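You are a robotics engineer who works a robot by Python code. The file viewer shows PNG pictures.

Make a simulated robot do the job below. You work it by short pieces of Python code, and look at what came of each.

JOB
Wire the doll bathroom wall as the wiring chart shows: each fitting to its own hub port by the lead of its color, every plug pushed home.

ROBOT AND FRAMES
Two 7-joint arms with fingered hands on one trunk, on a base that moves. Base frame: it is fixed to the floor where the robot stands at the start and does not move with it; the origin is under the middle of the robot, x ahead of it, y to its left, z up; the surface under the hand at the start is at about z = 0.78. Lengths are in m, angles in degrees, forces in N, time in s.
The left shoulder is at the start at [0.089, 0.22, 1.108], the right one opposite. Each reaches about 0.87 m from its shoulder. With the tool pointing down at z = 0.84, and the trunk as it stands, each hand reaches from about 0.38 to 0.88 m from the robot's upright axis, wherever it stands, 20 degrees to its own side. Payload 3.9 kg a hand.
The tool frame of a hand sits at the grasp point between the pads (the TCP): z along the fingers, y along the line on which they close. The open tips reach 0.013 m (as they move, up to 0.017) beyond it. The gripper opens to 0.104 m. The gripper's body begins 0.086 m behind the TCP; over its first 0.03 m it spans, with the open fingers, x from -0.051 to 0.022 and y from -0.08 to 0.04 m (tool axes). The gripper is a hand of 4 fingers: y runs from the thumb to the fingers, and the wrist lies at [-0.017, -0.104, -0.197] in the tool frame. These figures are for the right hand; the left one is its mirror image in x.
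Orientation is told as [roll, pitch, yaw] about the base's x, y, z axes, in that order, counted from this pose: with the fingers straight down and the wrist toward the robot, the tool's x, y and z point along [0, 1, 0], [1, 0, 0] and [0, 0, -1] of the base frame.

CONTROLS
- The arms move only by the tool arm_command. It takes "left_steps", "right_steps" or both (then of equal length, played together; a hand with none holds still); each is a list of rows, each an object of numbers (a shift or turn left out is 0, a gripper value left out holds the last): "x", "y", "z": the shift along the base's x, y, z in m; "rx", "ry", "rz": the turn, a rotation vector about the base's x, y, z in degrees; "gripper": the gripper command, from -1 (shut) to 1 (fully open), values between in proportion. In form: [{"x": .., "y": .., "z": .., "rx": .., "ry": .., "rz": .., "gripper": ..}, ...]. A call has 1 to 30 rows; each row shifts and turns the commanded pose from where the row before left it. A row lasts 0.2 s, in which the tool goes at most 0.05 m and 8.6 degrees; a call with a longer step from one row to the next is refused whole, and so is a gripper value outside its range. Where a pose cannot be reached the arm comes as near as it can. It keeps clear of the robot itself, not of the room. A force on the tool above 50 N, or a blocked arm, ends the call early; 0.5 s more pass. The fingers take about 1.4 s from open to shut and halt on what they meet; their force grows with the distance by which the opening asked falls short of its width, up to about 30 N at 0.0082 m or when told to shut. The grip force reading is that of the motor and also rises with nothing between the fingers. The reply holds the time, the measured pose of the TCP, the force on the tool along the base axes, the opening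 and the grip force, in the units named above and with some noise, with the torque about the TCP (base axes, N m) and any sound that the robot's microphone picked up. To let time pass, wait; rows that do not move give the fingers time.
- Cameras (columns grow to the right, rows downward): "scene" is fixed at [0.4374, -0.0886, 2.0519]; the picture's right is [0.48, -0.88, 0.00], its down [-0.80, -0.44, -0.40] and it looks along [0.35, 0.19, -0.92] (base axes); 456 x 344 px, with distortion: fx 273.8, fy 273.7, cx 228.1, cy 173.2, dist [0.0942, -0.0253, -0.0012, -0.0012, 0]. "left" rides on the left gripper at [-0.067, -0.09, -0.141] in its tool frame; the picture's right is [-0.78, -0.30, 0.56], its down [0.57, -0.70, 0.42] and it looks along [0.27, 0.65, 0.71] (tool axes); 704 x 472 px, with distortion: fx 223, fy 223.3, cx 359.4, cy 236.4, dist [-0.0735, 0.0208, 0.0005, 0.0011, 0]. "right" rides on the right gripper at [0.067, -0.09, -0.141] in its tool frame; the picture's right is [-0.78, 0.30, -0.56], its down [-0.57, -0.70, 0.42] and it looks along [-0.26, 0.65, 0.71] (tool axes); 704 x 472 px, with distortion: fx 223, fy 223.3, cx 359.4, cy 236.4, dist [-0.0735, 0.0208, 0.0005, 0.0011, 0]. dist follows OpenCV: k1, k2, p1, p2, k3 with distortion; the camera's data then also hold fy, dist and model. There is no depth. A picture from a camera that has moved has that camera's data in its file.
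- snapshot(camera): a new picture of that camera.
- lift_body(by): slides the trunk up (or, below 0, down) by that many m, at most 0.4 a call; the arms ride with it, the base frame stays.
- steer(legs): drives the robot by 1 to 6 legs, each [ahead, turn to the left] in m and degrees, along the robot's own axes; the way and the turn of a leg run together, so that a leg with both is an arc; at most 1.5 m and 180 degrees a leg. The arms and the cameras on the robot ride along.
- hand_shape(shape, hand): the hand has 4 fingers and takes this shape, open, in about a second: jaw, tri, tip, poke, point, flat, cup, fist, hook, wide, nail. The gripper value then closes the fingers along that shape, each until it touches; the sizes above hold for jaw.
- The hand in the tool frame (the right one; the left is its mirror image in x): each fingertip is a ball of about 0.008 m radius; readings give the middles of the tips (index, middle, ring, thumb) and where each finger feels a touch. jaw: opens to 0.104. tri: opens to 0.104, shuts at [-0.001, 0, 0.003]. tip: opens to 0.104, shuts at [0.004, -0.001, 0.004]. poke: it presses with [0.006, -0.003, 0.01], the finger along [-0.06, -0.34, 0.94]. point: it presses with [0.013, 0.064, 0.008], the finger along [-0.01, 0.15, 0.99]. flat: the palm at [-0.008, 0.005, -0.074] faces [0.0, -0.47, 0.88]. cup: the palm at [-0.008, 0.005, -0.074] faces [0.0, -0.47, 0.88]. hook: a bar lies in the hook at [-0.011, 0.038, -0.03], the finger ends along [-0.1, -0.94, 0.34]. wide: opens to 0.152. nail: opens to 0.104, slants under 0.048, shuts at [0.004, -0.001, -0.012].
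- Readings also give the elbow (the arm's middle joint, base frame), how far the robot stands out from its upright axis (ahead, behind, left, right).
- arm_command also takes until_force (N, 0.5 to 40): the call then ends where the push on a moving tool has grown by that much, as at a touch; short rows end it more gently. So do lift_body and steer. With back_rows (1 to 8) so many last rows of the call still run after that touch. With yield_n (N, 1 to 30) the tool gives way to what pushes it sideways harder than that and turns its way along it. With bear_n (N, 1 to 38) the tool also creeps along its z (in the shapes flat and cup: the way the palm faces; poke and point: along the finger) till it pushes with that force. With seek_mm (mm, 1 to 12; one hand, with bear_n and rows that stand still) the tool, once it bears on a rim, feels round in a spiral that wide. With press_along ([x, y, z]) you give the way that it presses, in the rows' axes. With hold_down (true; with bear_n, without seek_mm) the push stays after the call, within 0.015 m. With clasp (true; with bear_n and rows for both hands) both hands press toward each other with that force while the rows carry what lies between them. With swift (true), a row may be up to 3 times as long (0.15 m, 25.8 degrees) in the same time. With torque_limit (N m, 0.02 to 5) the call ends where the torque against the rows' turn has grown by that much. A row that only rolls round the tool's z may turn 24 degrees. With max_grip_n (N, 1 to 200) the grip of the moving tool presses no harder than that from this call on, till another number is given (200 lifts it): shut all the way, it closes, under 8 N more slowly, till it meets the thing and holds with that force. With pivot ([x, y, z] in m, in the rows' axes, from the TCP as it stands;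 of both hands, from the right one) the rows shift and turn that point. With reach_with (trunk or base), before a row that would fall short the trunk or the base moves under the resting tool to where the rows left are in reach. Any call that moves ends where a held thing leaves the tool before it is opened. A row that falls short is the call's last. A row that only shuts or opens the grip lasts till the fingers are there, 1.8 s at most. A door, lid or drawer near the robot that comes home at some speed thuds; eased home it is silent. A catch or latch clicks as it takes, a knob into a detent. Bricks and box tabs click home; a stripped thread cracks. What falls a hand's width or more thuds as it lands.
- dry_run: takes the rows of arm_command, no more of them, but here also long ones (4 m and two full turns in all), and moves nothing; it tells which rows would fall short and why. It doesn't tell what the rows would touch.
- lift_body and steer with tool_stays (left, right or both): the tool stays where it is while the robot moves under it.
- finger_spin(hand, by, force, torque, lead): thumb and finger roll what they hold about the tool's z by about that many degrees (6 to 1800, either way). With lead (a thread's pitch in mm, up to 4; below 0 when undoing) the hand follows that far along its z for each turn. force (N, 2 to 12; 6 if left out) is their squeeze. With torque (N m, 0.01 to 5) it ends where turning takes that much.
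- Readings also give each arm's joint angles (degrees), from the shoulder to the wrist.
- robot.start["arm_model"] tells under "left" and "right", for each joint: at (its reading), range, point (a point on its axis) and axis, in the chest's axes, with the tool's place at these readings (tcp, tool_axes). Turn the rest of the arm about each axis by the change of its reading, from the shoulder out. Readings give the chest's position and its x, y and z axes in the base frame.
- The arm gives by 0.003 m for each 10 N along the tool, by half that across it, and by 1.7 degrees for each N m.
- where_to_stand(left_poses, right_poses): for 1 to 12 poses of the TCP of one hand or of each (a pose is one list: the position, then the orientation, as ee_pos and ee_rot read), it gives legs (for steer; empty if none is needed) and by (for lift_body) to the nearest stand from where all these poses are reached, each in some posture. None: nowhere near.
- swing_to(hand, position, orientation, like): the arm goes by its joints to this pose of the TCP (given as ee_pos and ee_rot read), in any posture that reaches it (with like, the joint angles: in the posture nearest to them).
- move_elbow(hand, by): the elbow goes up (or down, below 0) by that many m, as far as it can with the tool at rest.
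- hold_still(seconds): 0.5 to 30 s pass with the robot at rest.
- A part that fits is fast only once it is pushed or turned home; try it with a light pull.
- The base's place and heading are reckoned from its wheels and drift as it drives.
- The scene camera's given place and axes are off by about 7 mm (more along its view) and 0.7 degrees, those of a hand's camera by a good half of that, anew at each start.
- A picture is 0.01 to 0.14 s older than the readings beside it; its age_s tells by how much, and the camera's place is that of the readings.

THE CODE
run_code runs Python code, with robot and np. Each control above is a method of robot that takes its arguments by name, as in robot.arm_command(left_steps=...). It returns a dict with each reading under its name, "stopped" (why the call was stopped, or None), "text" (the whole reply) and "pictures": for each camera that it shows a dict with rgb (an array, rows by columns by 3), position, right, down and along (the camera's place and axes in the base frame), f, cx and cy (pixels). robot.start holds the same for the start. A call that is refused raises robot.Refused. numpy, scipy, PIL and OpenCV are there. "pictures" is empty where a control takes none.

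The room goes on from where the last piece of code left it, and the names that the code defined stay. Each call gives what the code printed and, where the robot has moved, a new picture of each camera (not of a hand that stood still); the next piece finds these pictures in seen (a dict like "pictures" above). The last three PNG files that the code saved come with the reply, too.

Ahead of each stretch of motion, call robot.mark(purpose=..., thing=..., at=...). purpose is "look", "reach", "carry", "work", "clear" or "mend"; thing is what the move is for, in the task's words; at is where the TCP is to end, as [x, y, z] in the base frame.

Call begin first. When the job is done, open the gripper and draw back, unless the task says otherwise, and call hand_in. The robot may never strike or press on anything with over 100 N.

Request:
begin()

```text
The code runs in /workdir/runs/start0.
t: 0.0
left_ee_pos: [0.5245, 0.304, 1.215]
left_ee_rot: [0.0, -0.1, 0.0]
left_ft_force: [0.2, -0.1, -0.1]
left_wrist_torque: [0.01, -0.01, 0.01]
left_opening: 0.1038
left_grip_force: 0.1
left_shape: jaw
left_fingertips: [[-0.0127, 0.0591, 0.0034], [0.011, 0.0602, 0.0046], [0.035, 0.0595, -0.0001], [0.0007, -0.0602, 0.0009]]
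left_joint angles: [64.7, 74.6, -10.3, 109.8, 80.0, -110.4, 40.7]
left_elbow: [0.2477, 0.4633, 1.1409]
right_ee_pos: [0.5595, -0.1203, 1.2164]
right_ee_rot: [0.0, 0.0, 0.0]
right_ft_force: [0.3, -1.1, 0.3]
right_wrist_torque: [0.01, -0.01, 0.0]
right_opening: 0.1035
right_grip_force: 0.1
right_shape: jaw
right_fingertips: [[0.0118, 0.0591, 0.0039], [-0.0103, 0.0602, 0.0037], [-0.0346, 0.0593, 0.0008], [-0.0006, -0.0603, 0.0002]]
right_joint angles: [96.0, 60.2, -42.1, 83.9, -104.5, 103.4, -139.7]
right_elbow: [0.3125, -0.3798, 1.2147]
trunk travel left (down, up): [-0.55, 0.39]
robot x, y, heading: [-0.0027, 0.0021, 0.1]
stands out: [0.637, 0.235, 0.541, 0.456]
chest position: [0.0003, 0.0, 1.0978]
chest axes: [[1.0, 0.0, -0.0002], [0.0, 1.0, -0.0001], [0.0002, 0.0001, 1.0]]
at 0 s; pictures: scene, right, left
```

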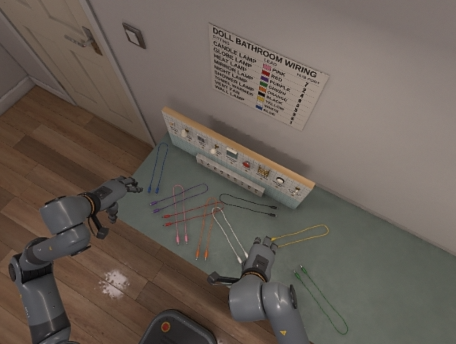

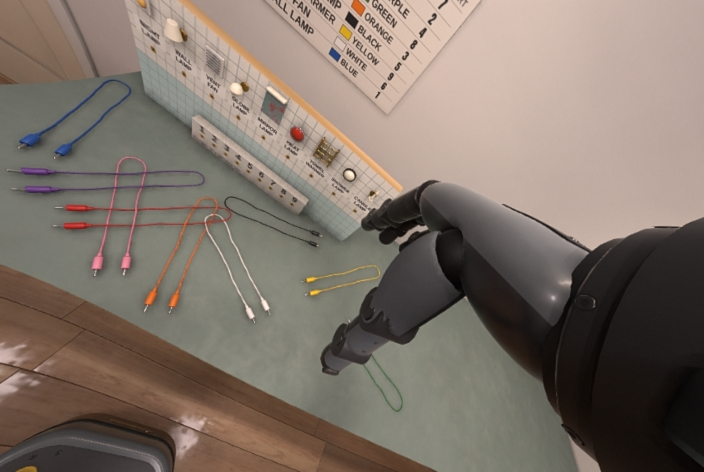

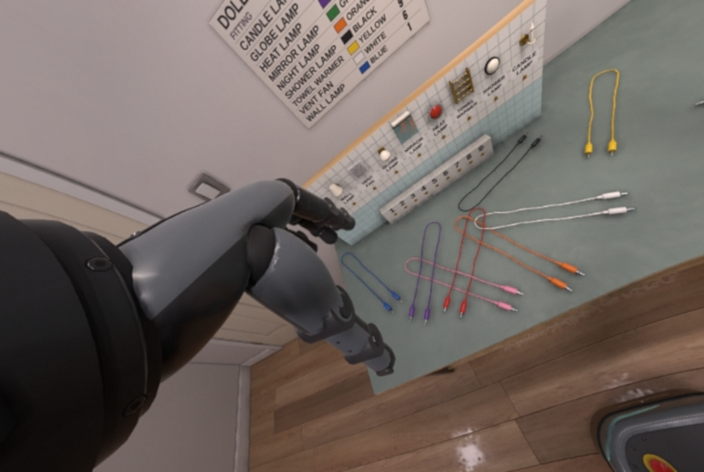

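```python
import cv2, numpy as np, json
from PIL import Image
print(robot.start.keys())
P=robot.start['pictures']
for k,v in P.items():
    print(k,{a:(b if a!='rgb' else b.shape) for a,b in v.items()})
print(robot.start['arm_model'])
def save(img,name,box=None,s=1):
    if box is not None:
        img=img[box[1]:box[3],box[0]:box[2]]
    img=cv2.resize(img,None,fx=s,fy=s,interpolation=cv2.INTER_CUBIC)
    Image.fromarray(img).save(name)
save(P['scene']['rgb'],'a.png',(195,10,340,140),8)
save(P['scene']['rgb'],'b.png',(130,95,360,344),5)
save(P['right']['rgb'],'c.png',(0,0,480,330),3)
```

```text
dict_keys(['stopped', 'text', 't', 'left_ee_pos', 'left_ee_rot', 'left_ft_force', 'left_wrist_torque', 'left_opening', 'left_grip_force', 'left_shape', 'left_fingertips', 'left_joint angles', 'left_elbow', 'right_ee_pos', 'right_ee_rot', 'right_ft_force', 'right_wrist_torque', 'right_opening', 'right_grip_force', 'right_shape', 'right_fingertips', 'right_joint angles', 'right_elbow', 'trunk travel left (down, up)', 'robot x, y, heading', 'stands out', 'chest position', 'chest axes', 'pictures', 'arm_model'])
scene {'position': array([ 0.4374, -0.0886,  2.0519]), 'right': array([ 0.4773, -0.8787,  0.    ]), 'down': array([-0.8046, -0.437 , -0.4021]), 'along': array([ 0.3533,  0.1919, -0.9156]), 'f': 273.8, 'cx': 228.1, 'cy': 173.2, 'fy': 273.7, 'dist': array([ 0.0942, -0.0253, -0.0012, -0.0012,  0.    ]), 'model': 'radial', 'age_s': 0.037, 'rgb': (344, 456, 3)}
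right {'position': array([ 0.4691, -0.054 ,  1.359 ]), 'right': array([ 0.2981, -0.7753,  0.557 ]), 'down': array([-0.7014, -0.5736, -0.423 ]), 'along': array([ 0.6474, -0.2646, -0.7147]), 'f': 223.0, 'cx': 359.4, 'cy': 236.4, 'fy': 223.3, 'dist': array([-0.0735,  0.0208,  0.0005,  0.0011,  0.    ]), 'model': 'radial', 'age_s': 0.016, 'rgb': (472, 704, 3)}
left {'position': array([0.4339, 0.2374, 1.3566]), 'right': array([-0.2966, -0.7756, -0.5573]), 'down': array([-0.7019,  0.5728, -0.4235]), 'along': array([ 0.6476,  0.2655, -0.7143]), 'f': 223.0, 'cx': 359.4, 'cy': 236.4, 'fy': 223.3, 'dist': array([-0.0735,  0.0208,  0.0005,  0.0011,  0.    ]), 'model': 'radial', 'age_s': 0.017, 'rgb': (472, 704, 3)}
{'left': {'at': [64.71, 74.56, -10.29, 109.75, 80.0, -110.36, 40.68], 'range': [[-66.0, 170.0], [-23.0, 147.0], [-147.0, 147.0], [2.0, 144.0], [-164.0, 164.0], [-115.0, 115.0], [-172.0, 172.0]], 'point': [[0.0698, 0.1535, 0.0001], [0.0884, 0.2195, 0.0113], [0.1307, 0.2952, 0.0139], [0.2459, 0.4618, 0.0424], [0.3043, 0.4163, 0.1278], [0.4194, 0.3214, 0.3155], [0.4525, 0.3214, 0.2716]], 'axis': [[0.0001, -0.9553, -0.2956], [0.427, -0.2672, 0.8639], [-0.4876, -0.8726, -0.029], [0.6731, -0.3545, -0.6491], [-0.3586, 0.6111, -0.7057], [-0.5202, -0.7585, -0.3925], [-0.6019, -0.0005, 0.7986]], 'slides': [False, False, False, False, False, False, False], 'tcp': [0.5239, 0.3046, 0.119], 'tool_axes': [[-0.0006, 1.0, 0.0002], [1.0, 0.0006, 0.0001], [0.0001, 0.0002, -1.0]]}, 'right': {'at': [95.97, 60.2, -42.13, 83.91, -104.52, 103.36, -139.66], 'range': [[-66.0, 170.0], [-23.0, 147.0], [-147.0, 147.0], [2.0, 144.0], [-164.0, 164.0], [-115.0, 115.0], [-172.0, 172.0]], 'point': [[0.0698, -0.1536, 0.0001], [0.0902, -0.2164, 0.0217], [0.1533, -0.271, 0.0455], [0.3118, -0.3775, 0.1191],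 [0.3815, -0.3296, 0.1941], [0.4546, -0.1368, 0.3164], [0.4877, -0.1367, 0.2725]], 'axis': [[-0.0001, -0.9554, 0.2955], [0.1041, -0.2939, -0.9502], [0.7272, -0.6292, 0.2743], [-0.573, -0.3365, 0.7473], [0.4529, 0.6299, 0.6309], [-0.5175, 0.762, -0.3893], [0.6017, 0.0006, -0.7987]], 'slides': [False, False, False, False, False, False, False], 'tcp': [0.559, -0.1198, 0.1198], 'tool_axes': [[-0.0006, 1.0, 0.0003], [1.0, 0.0006, -0.0001], [-0.0001, 0.0003, -1.0]]}}
at 0 s; pictures: a.png, b.png, c.png
```

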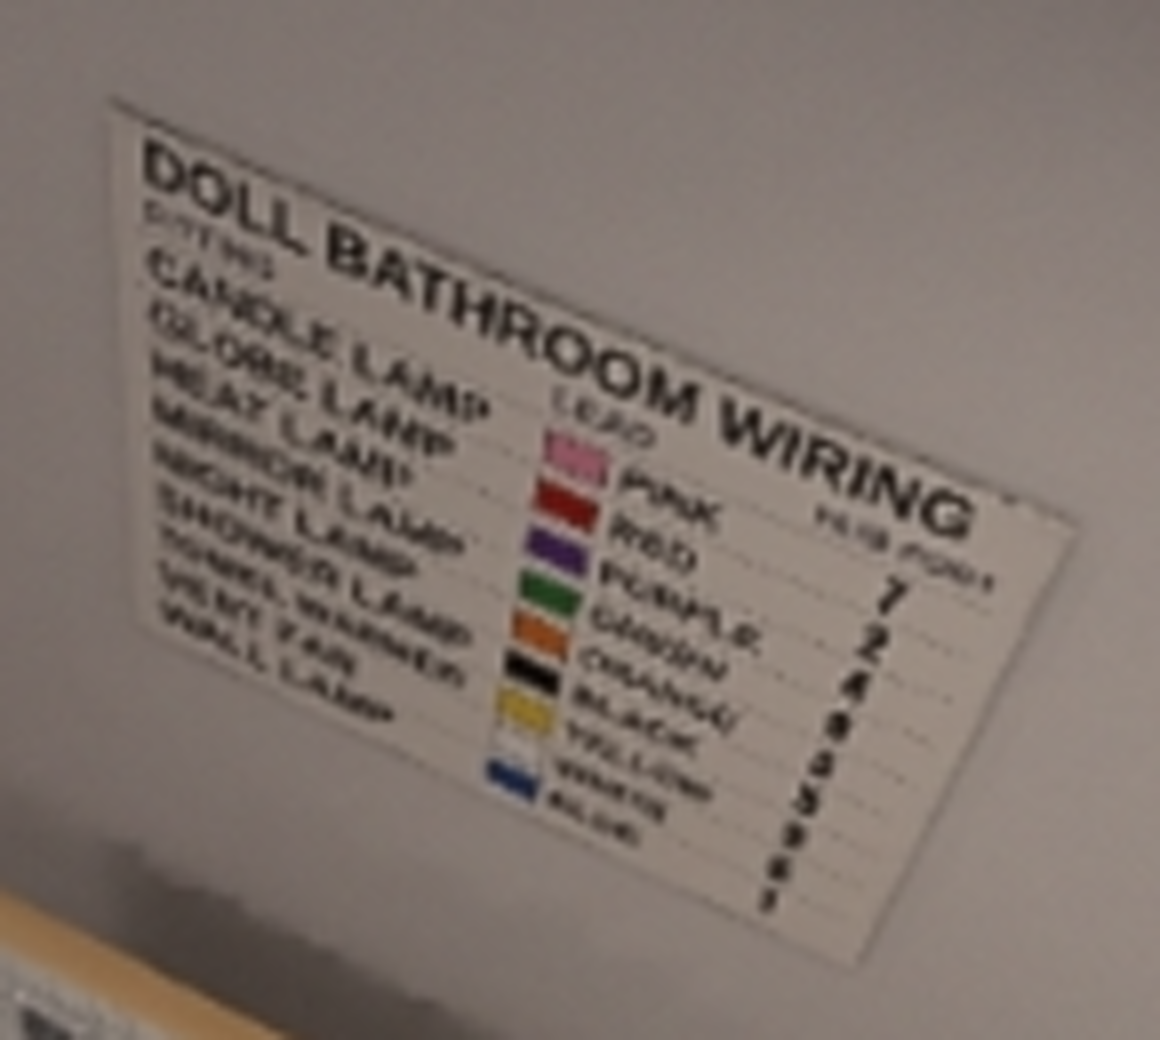

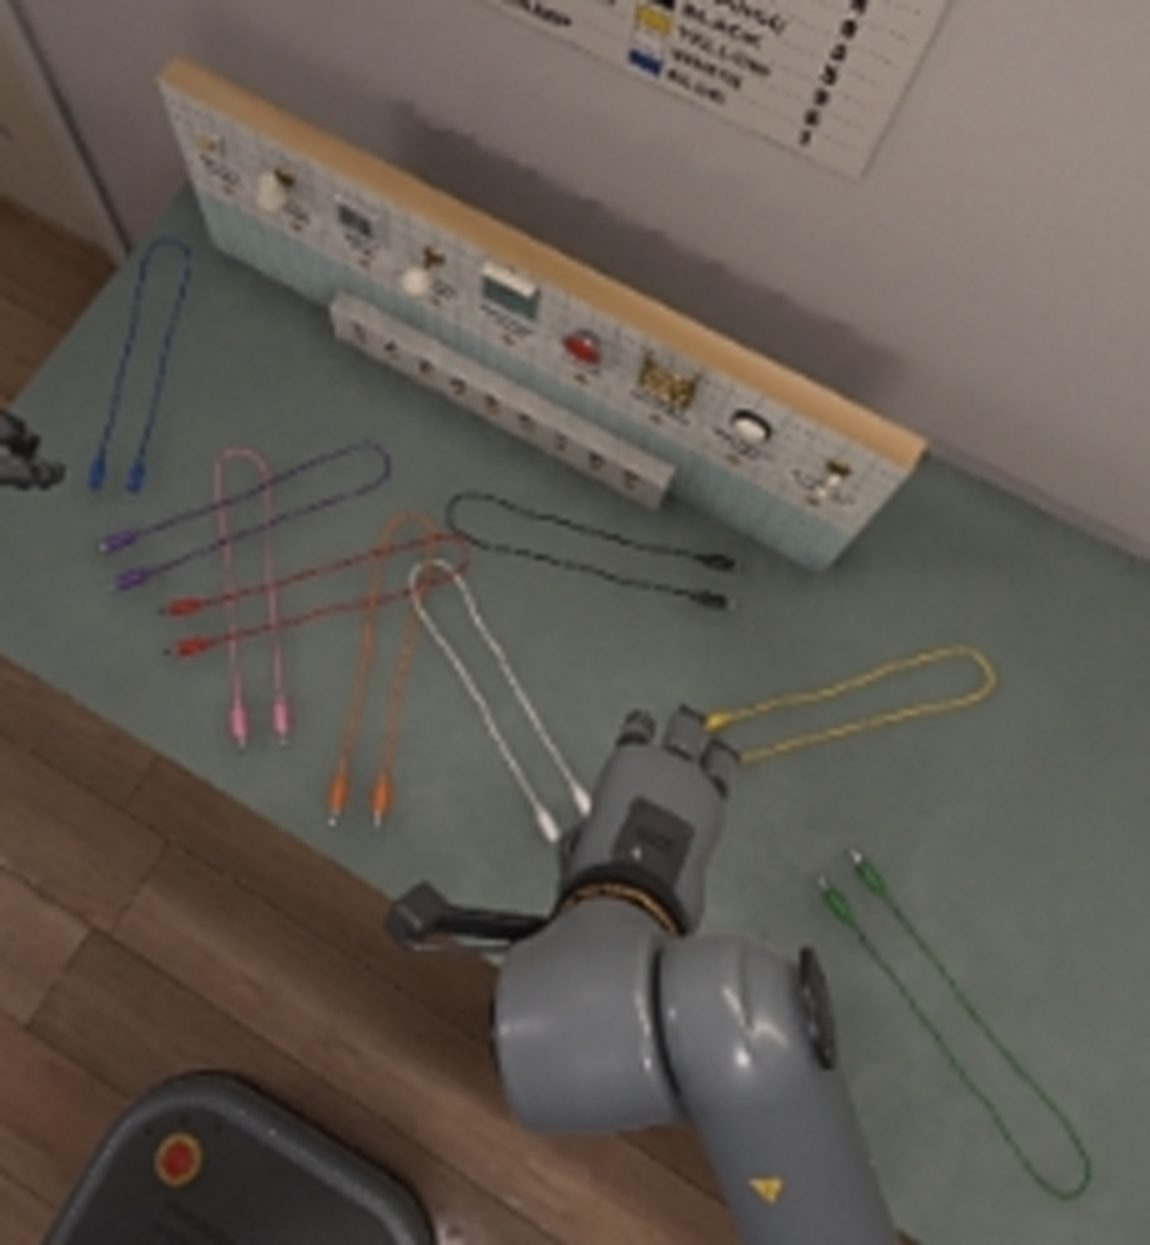

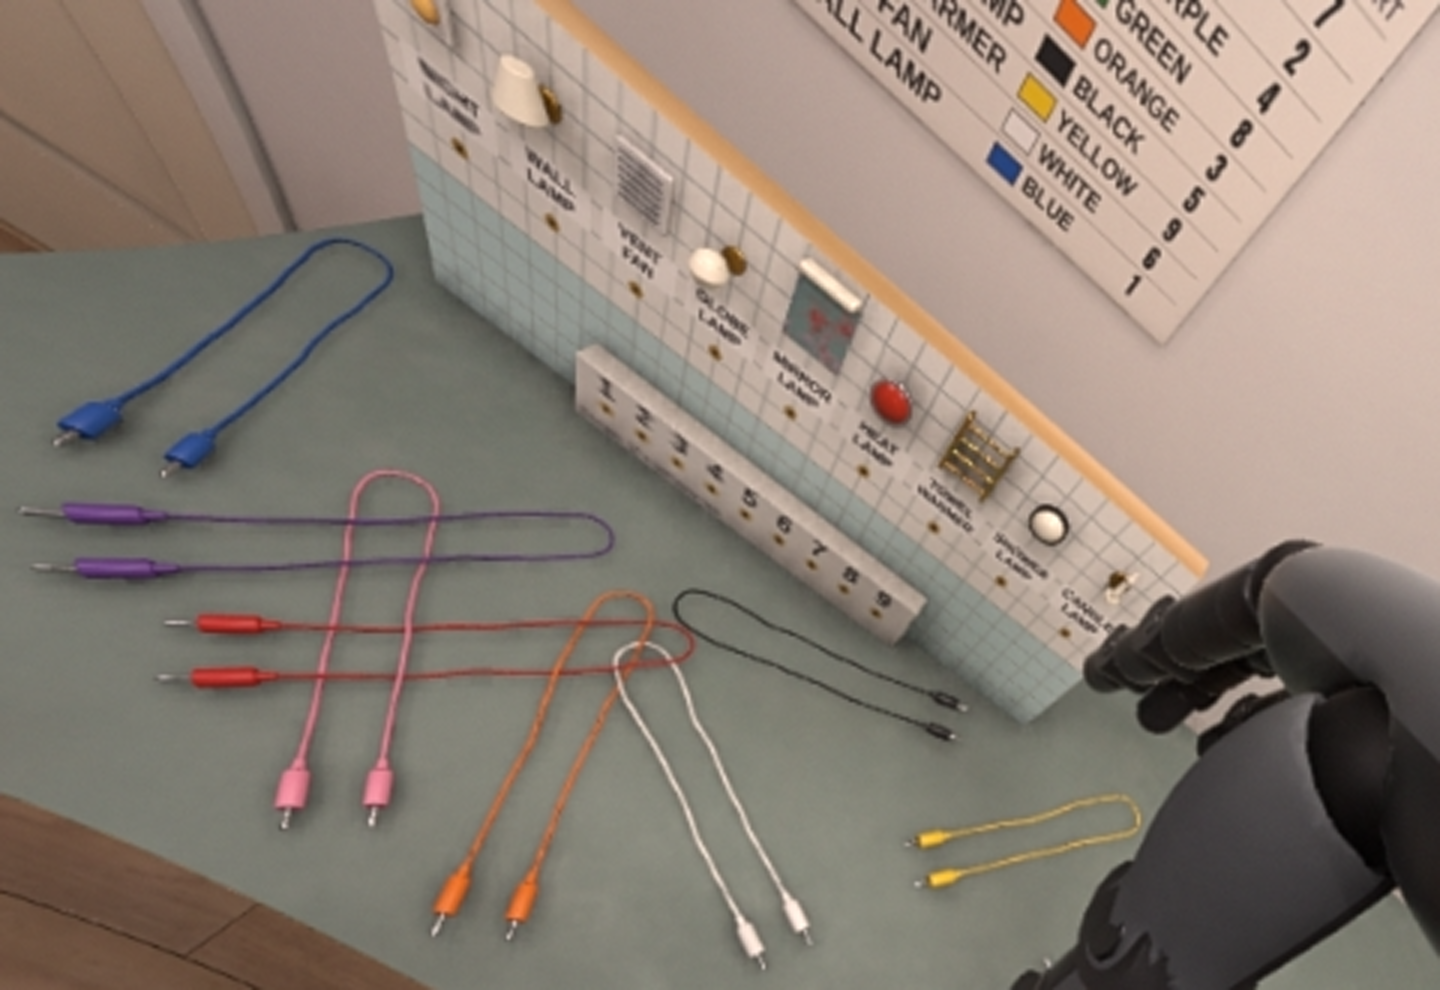

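```python
import time
def snap(cam,n=1):
    acc=None
    for i in range(n):
        r=robot.snapshot(camera=cam)
        p=r['pictures'][cam]
        acc=p['rgb'].astype(np.float32) if acc is None else acc+p['rgb']
    p=dict(p); p['rgb']=np.clip(acc/n+0.5,0,255).astype(np.uint8); p['reading']={k:v for k,v in r.items() if k!='pictures'}
    return p
t0=time.time()
S0={c:snap(c,6) for c in ['scene','left','right']}
print(time.time()-t0)
print(S0['left']['reading'])
def Kd(p):
    return np.array([[p['f'],0,p['cx']],[0,p['fy'],p['cy']],[0,0,1.]]),np.array(p['dist'],float)
def Rc(p):
    R=np.array([p['right'],p['down'],p['along']],float).T
    u,s,vt=np.linalg.svd(R); return u@vt
def proj(p,X):
    X=np.atleast_2d(np.array(X,float)); K,d=Kd(p)
    c=(X-np.array(p['position']))@Rc(p)
    x=c[:,0]/c[:,2];y=c[:,1]/c[:,2];r2=x*x+y*y
    rad=1+d[0]*r2+d[1]*r2**2+d[4]*r2**3
    xd=x*rad+2*d[2]*x*y+d[3]*(r2+2*x*x); yd=y*rad+d[2]*(r2+2*y*y)+2*d[3]*x*y
    return np.stack([K[0,0]*xd+K[0,2],K[1,1]*yd+K[1,2]],1)
def ray(p,uv):
    K,d=Kd(p); uv=np.atleast_2d(np.array(uv,float))
    n=cv2.undistortPointsIter(uv.reshape(-1,1,2),K,d,None,None,(cv2.TERM_CRITERIA_COUNT|cv2.TERM_CRITERIA_EPS,100,1e-10)).reshape(-1,2)
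    v=np.c_[n,np.ones(len(n))]@Rc(p).T
    return v/np.linalg.norm(v,axis=1,keepdims=True)
def onplane(p,uv,ax=2,val=0.78):
    v=ray(p,uv);o=np.array(p['position'])
    return o+v*((val-o[ax])/v[:,ax])[:,None]
def tri(obs):
    A=np.zeros((3,3));b=np.zeros(3)
    for p,uv in obs:
        v=ray(p,uv)[0];M=np.eye(3)-np.outer(v,v);A+=M;b+=M@np.array(p['position'])
    X=np.linalg.solve(A,b)
    return X,[np.round(proj(p,X)[0]-uv,1) for p,uv in obs]
def zoom(p,name,box,s=6,grid=10,pts=None,gain=1.0):
    img=p['rgb'] if isinstance(p,dict) else p
    x0,y0,x1,y1=[int(b) for b in box]
    x0=max(x0,0);y0=max(y0,0);x1=min(x1,img.shape[1]);y1=min(y1,img.shape[0])
    im=cv2.resize(img[y0:y1,x0:x1],None,fx=s,fy=s,interpolation=cv2.INTER_CUBIC)
    if gain!=1: im=np.clip(255*(im/255.)**(1/gain),0,255).astype(np.uint8)
    im=np.ascontiguousarray(im)
    if grid:
        for x in range((x0//grid+1)*grid,x1,grid):
            u=int((x-x0+0.5)*s); cv2.line(im,(u,0),(u,8),(255,255,0),1); cv2.putText(im,str(x),(u-12,20),0,0.38,(255,255,0),1)
        for y in range((y0//grid+1)*grid,y1,grid):
            u=int((y-y0+0.5)*s); cv2.line(im,(0,u),(8,u),(255,255,0),1); cv2.putText(im,str(y),(10,u+4),0,0.38,(255,255,0),1)
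    if pts is not None:
        for q in pts:
            cv2.drawMarker(im,(int(round((q[0]-x0+0.5)*s-0.5)),int(round((q[1]-y0+0.5)*s-0.5))),(0,255,255),cv2.MARKER_CROSS,9,1)
    if name: Image.fromarray(im).save(name)
    return im
zoom(S0['right'],'a.png',(130,20,380,250),5)
zoom(S0['left'],'b.png',(320,20,570,250),5)
zoom(S0['left'],'c.png',(330,170,650,340),4)
```

```text
13.038391590118408
{'stopped': None, 'text': 'taken', 'taken': ''}
at 0 s; pictures: a.png, b.png, c.png
```

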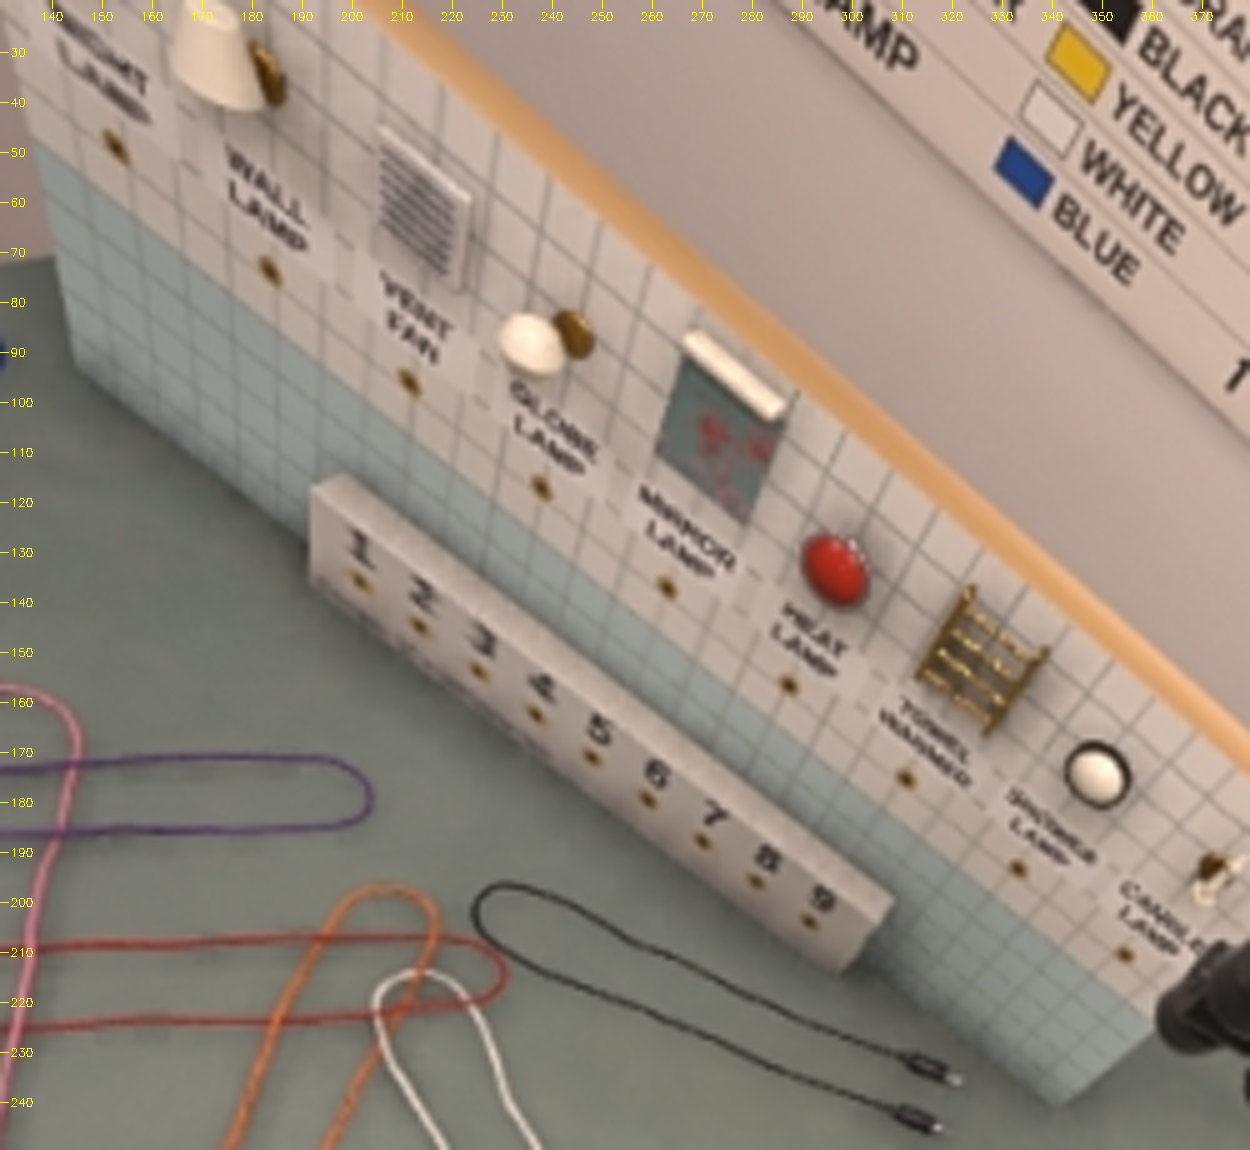

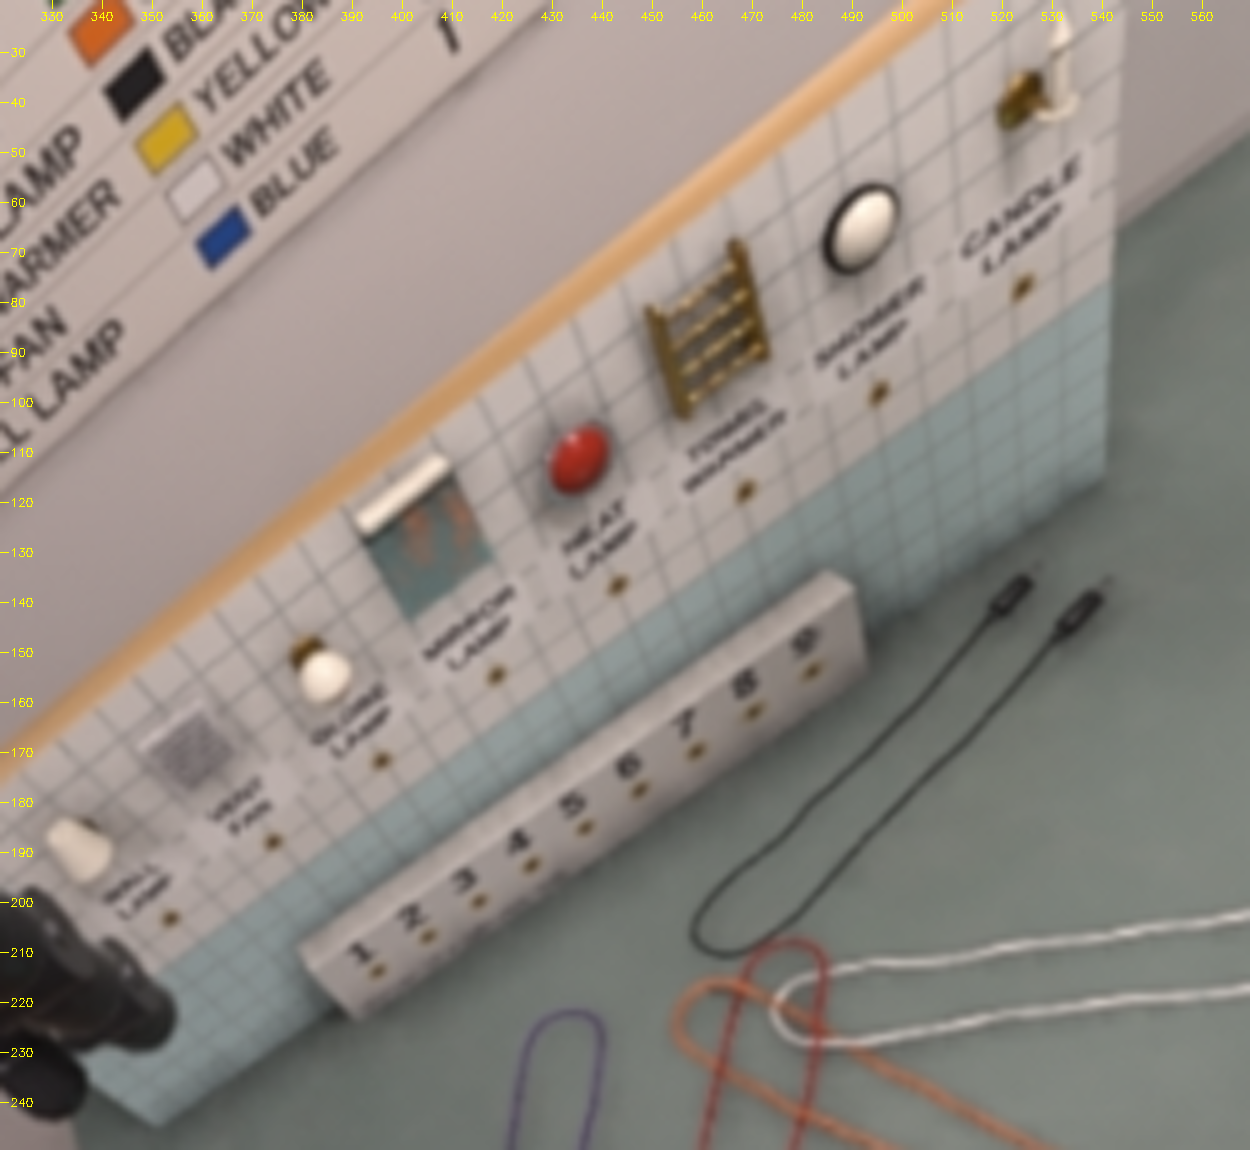

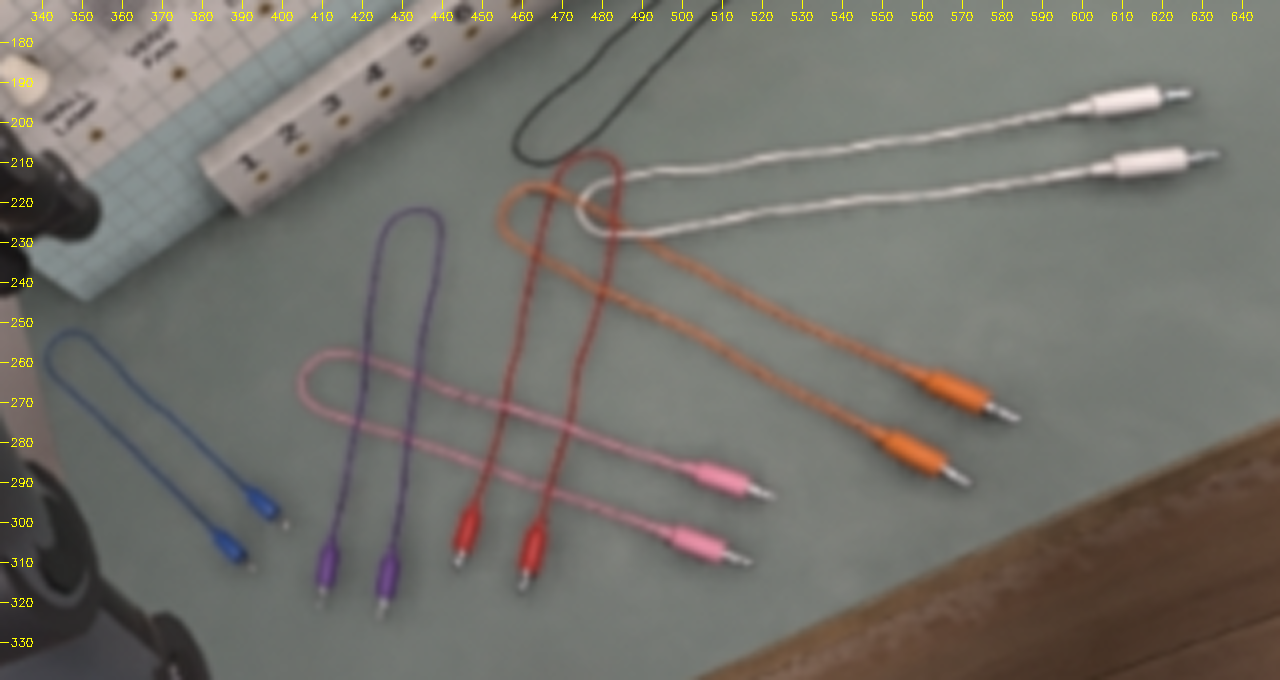

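```python
def cen(p,uv,r=3.2):
    img=p['rgb'].astype(float)
    u,v=uv
    for it in range(5):
        x0,y0=int(round(u))-6,int(round(v))-6
        pat=img[y0:y0+13,x0:x0+13,2]
        yy,xx=np.mgrid[y0:y0+13,x0:x0+13]
        d=np.hypot(xx-u,yy-v)
        bg=np.median(pat[(d>r)&(d<r+2)])
        w=np.clip(bg-pat,0,None)*np.clip(r+0.5-d,0,1)
        w=w**2
        u,v=(w*xx).sum()/w.sum(),(w*yy).sum()/w.sum()
    return np.array([u,v])
names=['night','wall','vent','globe','mirror','heat','towel','shower','candle']
fr=[(116,147),(270,271),(409,382),(541,488),(667,588),(789,685),(906,779),(1018,869),(1125,955)]
hr=[(360,581),(419,626),(479,671),(537,715),(593,758),(649,799),(703,841),(757,882),(810,921)]
fl=[None,(170,918),(273,842),(381,761),(497,676),(618,585),(746,492),(879,393),(1022,288)]
hl=[(377,971),(428,937),(479,901),(532,865),(585,828),(640,790),(696,751),(754,711),(812,671)]
cr=lambda q:cen(S0['right'],(130+q[0]/5-0.4,20+q[1]/5-0.4))
cl=lambda q:cen(S0['left'],(320+q[0]/5-0.4,20+q[1]/5-0.4))
obs0={}
for i in range(9):
    obs0['f%d'%i]={'right':cr(fr[i])}
    if fl[i]: obs0['f%d'%i]['left']=cl(fl[i])
    obs0['h%d'%(i+1)]={'right':cr(hr[i]),'left':cl(hl[i])}
for k in sorted(obs0):
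    if len(obs0[k])==2:
        X,e=tri([(S0[c],uv) for c,uv in obs0[k].items()]); print(k,X.round(4),e)
zoom(S0['right'],'a.png',(0,130,160,300),7)
zoom(S0['right'],'b.png',(130,220,360,340),6)
zoom(S0['scene'],'c.png',(140,170,360,340),6)
```

```text
f1 [0.9521 0.3743 0.9212] [array([ 0.1, -0.2]), array([0.1, 0.1])]
f2 [0.9487 0.2961 0.9217] [array([ 0. , -0.1]), array([0., 0.])]
f3 [0.9466 0.2185 0.9213] [array([-0.,  0.]), array([-0., -0.])]
f4 [0.9435 0.1408 0.9217] [array([-0.1,  0.1]), array([-0.1, -0.1])]
f5 [0.9409 0.063  0.9217] [array([-0.1,  0.2]), array([-0.1, -0.1])]
f6 [ 0.9385 -0.0149  0.9214] [array([-0.2,  0.3]), array([-0.2, -0.2])]
f7 [ 0.937  -0.0929  0.9203] [array([-0.2,  0.3]), array([-0.3, -0.3])]
f8 [ 0.9343 -0.1708  0.9204] [array([-0.2,  0.4]), array([-0.3, -0.4])]
h1 [0.9276 0.2985 0.7973] [array([ 0.1, -0.1]), array([0.1, 0.1])]
h2 [0.9247 0.2587 0.7987] [array([-0.,  0.]), array([-0., -0.])]
h3 [0.9242 0.2199 0.7976] [array([-0. ,  0.1]), array([-0. , -0.1])]
h4 [0.9225 0.1806 0.798 ] [array([-0.1,  0.1]), array([-0.1, -0.1])]
h5 [0.9203 0.1415 0.7991] [array([-0.1,  0.1]), array([-0.1, -0.1])]
h6 [0.9197 0.1027 0.7982] [array([-0.1,  0.2]), array([-0.1, -0.2])]
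h7 [0.9181 0.0635 0.7984] [array([-0.1,  0.2]), array([-0.2, -0.2])]
h8 [0.917  0.0246 0.7983] [array([-0.2,  0.3]), array([-0.2, -0.2])]
h9 [ 0.9159 -0.0147  0.7981] [array([-0.2,  0.3]), array([-0.2, -0.3])]
at 0 s; pictures: a.png, b.png, c.png
```

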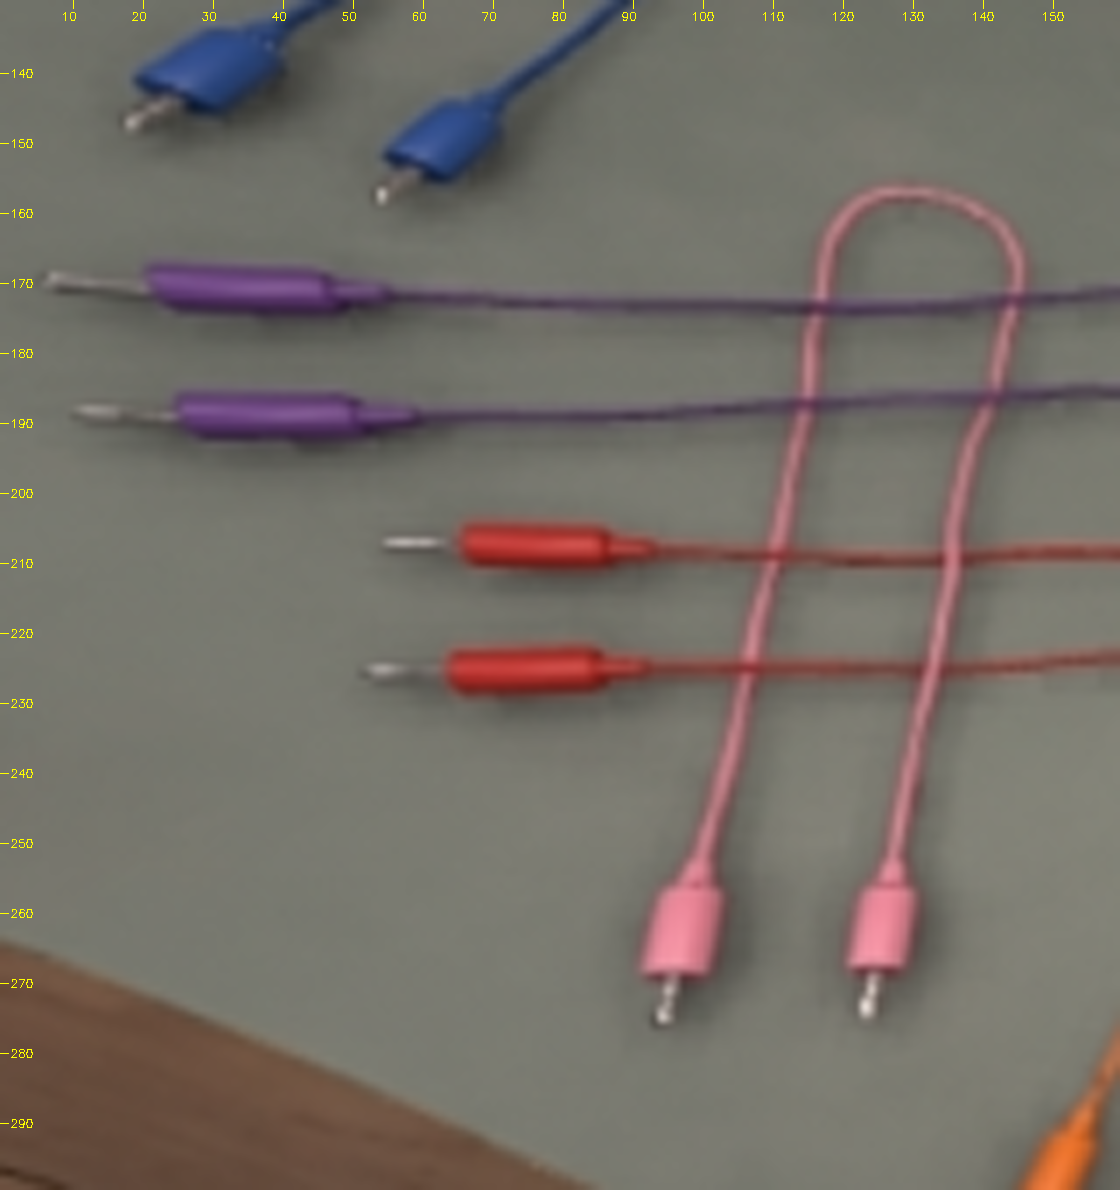

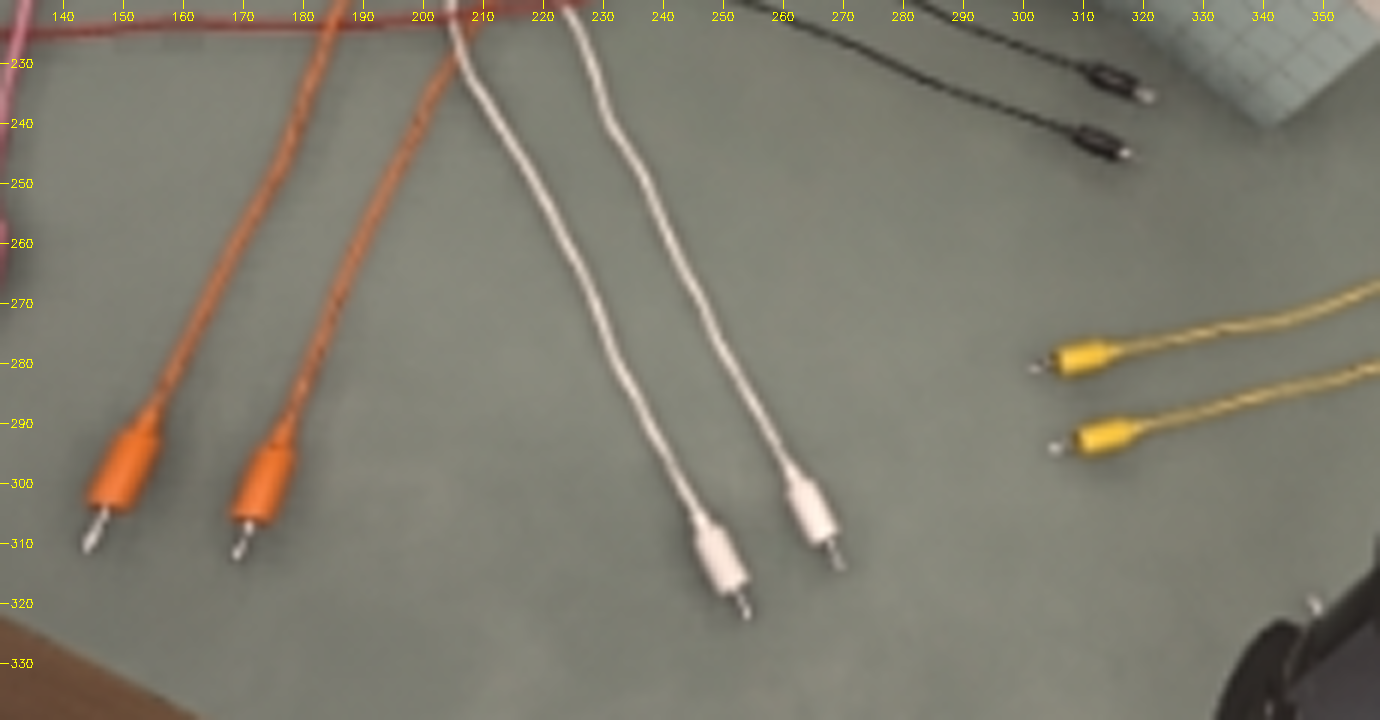

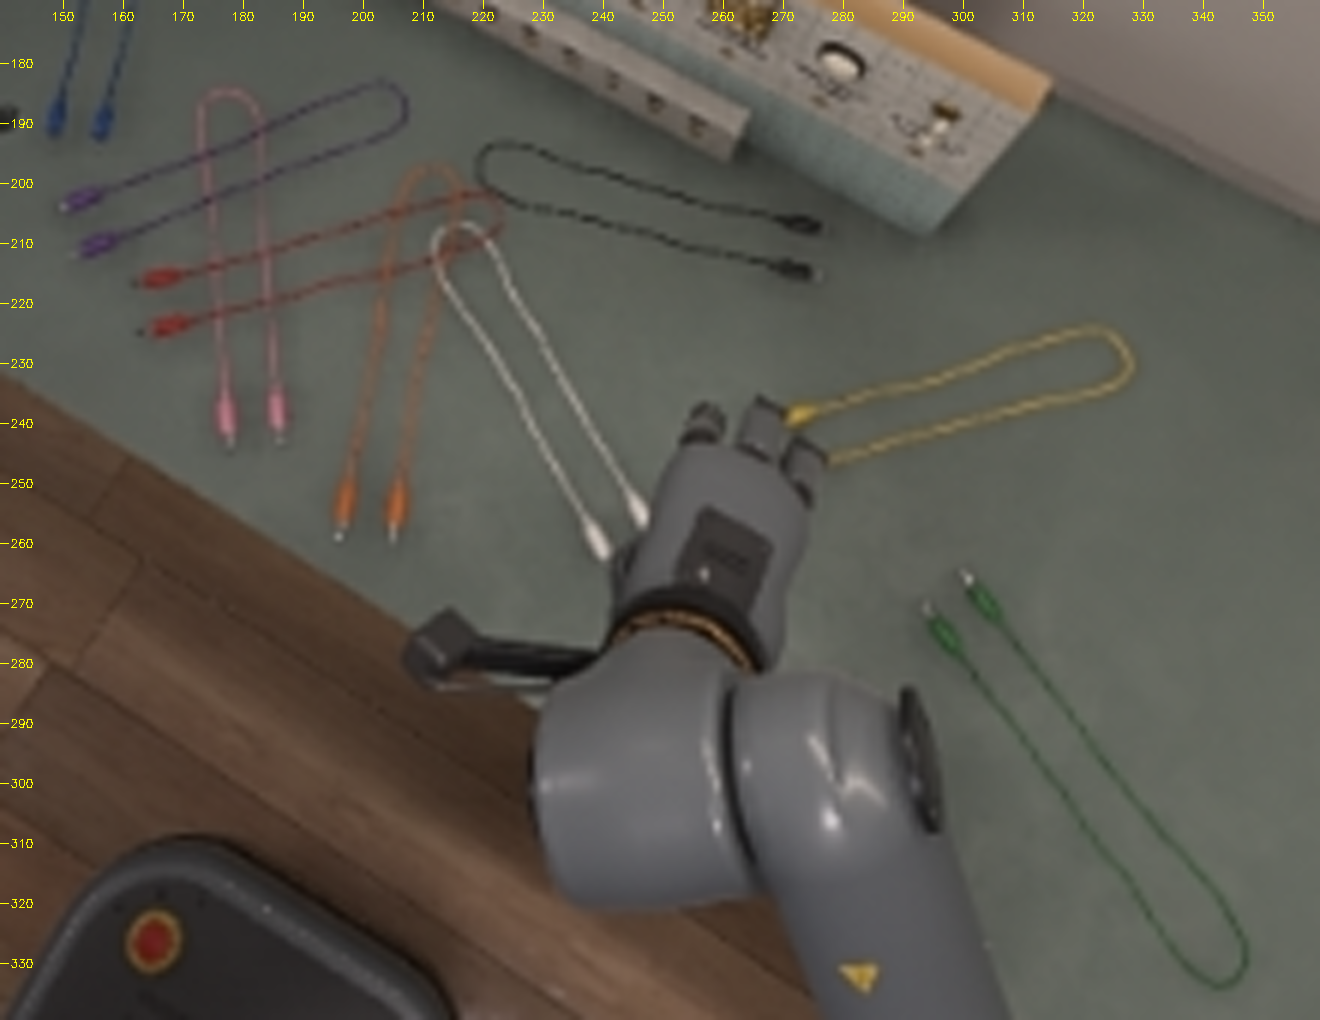

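```python
ra=lambda q:np.array([0+q[0]/7-0.43,130+q[1]/7-0.43])
rb=lambda q:np.array([130+q[0]/6-0.42,220+q[1]/6-0.42])
lc=lambda q:np.array([330+q[0]/4-0.37,170+q[1]/4-0.37])
sc=lambda q:np.array([140+q[0]/6-0.42,170+q[1]/6-0.42])
r5=lambda q:np.array([130+q[0]/5-0.4,20+q[1]/5-0.4])
l5=lambda q:np.array([320+q[0]/5-0.4,20+q[1]/5-0.4])
pl={'blue1':(ra((210,72)),lc((231,547)),sc((57,120))),
'blue2':(ra((443,140)),lc((263,505)),sc((103,122))),
'pur1':(ra((243,289)),lc((327,568)),sc((86,198))),
'pur2':(ra((268,416)),lc((388,578)),sc((98,245))),
'red1':(ra((536,546)),lc((467,530)),sc((160,278))),
'red2':(ra((527,671)),lc((532,549)),sc((168,326))),
'pink1':(ra((683,931)),lc((699,544)),sc((226,413))),
'pink2':(ra((882,927)),lc((724,480)),sc((277,410))),
'or1':(rb((124,471)),lc((916,454)),sc((346,502))),
'or2':(rb((263,485)),lc((959,393)),sc((397,504))),
'wh1':(rb((722,561)),lc((1150,162)),sc((596,538))),
'wh2':(rb((812,511)),lc((1126,100)),sc((637,508))),
'bl1':(rb((1110,79)),l5((1011,596)),sc((802,222))),
'bl2':(rb((1095,143)),l5((1080,612)),sc((795,270))),
}
for k,(a,b,c) in pl.items():
    X,e=tri([(S0['right'],a),(S0['left'],b)]); X2,e2=tri([(S0['right'],a),(S0['left'],b),(S0['scene'],c)]);print(k,X.round(4),e,X2.round(4),e2)
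for k,a,b in [('cornerL',(76,362),(157,1127)),('cornerR',(1060,1106),(1105,480)),('hubTL',(311,487),(303,962)),('hubBL',(311,582),(355,1020)),('hubTLb',(344,474),(299,945)),('hubTR',(876,930),(854,590)),('hubBR',(840,975),(870,661)),('hubTRb',(895,899),(832,571))]:
    X,e=tri([(S0['right'],r5(a)),(S0['left'],l5(b))]);print(k,X.round(4),e)
```

```text
blue1 [0.6831 0.4611 0.7666] [array([ 0.1, -0.1]), array([0.1, 0.1])] [0.6772 0.4664 0.7706] [array([-9.9, -2.8]), array([-1.3,  2.6]), array([ 3.5, -0.3])]
blue2 [0.6983 0.4258 0.7666] [array([-0.,  0.]), array([-0., -0.])] [0.6922 0.4309 0.7722] [array([-8.4, -2.5]), array([-1.5,  2.3]), array([ 3.6, -0. ])]
pur1 [0.6351 0.4027 0.7677] [array([ 0.2, -0.1]), array([0.1, 0.1])] [0.631  0.4085 0.77  ] [array([-8.1, -2.1]), array([-1.4,  2.4]), array([ 3.1, -0. ])]
pur2 [0.6088 0.3681 0.7702] [array([ 0.2, -0.2]), array([0.1, 0.2])] [0.6037 0.374  0.7748] [array([-9.6, -2.3]), array([-1.5,  2.8]), array([ 3.6, -0.1])]
red1 [0.6101 0.3088 0.7711] [array([ 0.2, -0.2]), array([0.1, 0.2])] [0.6035 0.3134 0.7812] [array([-8.9, -2.3]), array([-1.2,  2.6]), array([3.7, 0. ])]
red2 [0.5815 0.2814 0.7703] [array([ 0.3, -0.2]), array([0.2, 0.2])] [0.575  0.2862 0.7815] [array([-9.5, -2.2]), array([-1.1,  2.8]), array([ 3.9, -0. ])]
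pink1 [0.5418 0.2031 0.7702] [array([-0.3,  0.3]), array([-0.3, -0.3])] [0.5371 0.2091 0.7845] [array([-9.3, -1.9]), array([-1.8,  1.8]), array([3.7, 0.7])]
pink2 [0.5645 0.1714 0.7714] [array([-0.5,  0.5]), array([-0.4, -0.4])] [0.5578 0.1768 0.7891] [array([-8.8, -1.4]), array([-1. ,  1.4]), array([3.6, 0.3])]
or1 [0.5298 0.0894 0.7704] [array([-0.3,  0.4]), array([-0.4, -0.3])] [0.5242 0.0967 0.792 ] [array([-8.3, -1.4]), array([-0.4,  1. ]), array([3.3, 0.4])]
or2 [0.545  0.0534 0.7714] [array([-0.3,  0.5]), array([-0.5, -0.4])] [0.539  0.0622 0.7962] [array([-7.9, -1.8]), array([-0.4,  0.4]), array([3.2, 0.7])]
wh1 [ 0.5964 -0.0929  0.7717] [array([-0.2,  0.4]), array([-0.5, -0.3])] [ 0.5854 -0.0755  0.8091] [array([-7.1, -1.8]), array([ 1.8, -1.3]), array([2.8, 0.7])]
wh2 [ 0.6288 -0.1123  0.7745] [array([-0.2,  0.5]), array([-0.6, -0.4])] [ 0.6157 -0.0925  0.8145] [array([-6.9, -2.2]), array([ 1.5, -1.8]), array([2.8, 1. ])]
bl1 [ 0.8938 -0.1244  0.7747] [array([-0.3,  0.4]), array([-0.4, -0.4])] [ 0.868  -0.1068  0.8086] [array([-4.1, -1.9]), array([ 0.5, -1.4]), array([2.1, 1. ])]
bl2 [ 0.856  -0.1352  0.7741] [array([-0.2,  0.3]), array([-0.3, -0.2])] [ 0.8313 -0.1171  0.8089] [array([-4.2, -1.9]), array([ 1. , -1.4]), array([2. , 0.8])]
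cornerL [0.9595 0.5009 0.7668] [array([-0.1,  0.1]), array([-0.1, -0.1])]
cornerR [ 0.9384 -0.2202  0.761 ] [array([-0.7,  1.1]), array([-1.1, -1.1])]
hubTL [0.9296 0.3302 0.8398] [array([ 0.6, -1.1]), array([0.7, 0.7])]
hubBL [0.9328 0.3331 0.7635] [array([ 0. , -0.1]), array([0., 0.])]
hubTLb [0.9481 0.3277 0.8395] [array([ 0.1, -0.2]), array([0.1, 0.1])]
hubTR [ 0.9172 -0.0498  0.8301] [array([ 0.1, -0.1]), array([0.1, 0.1])]
hubBR [ 0.9128 -0.0483  0.7773] [array([-0.1,  0.2]), array([-0.1, -0.2])]
hubTRb [ 0.9345 -0.0482  0.8394] [array([-0.4,  0.7]), array([-0.5, -0.6])]
at 0 s; pictures: none, as the robot has not moved
```

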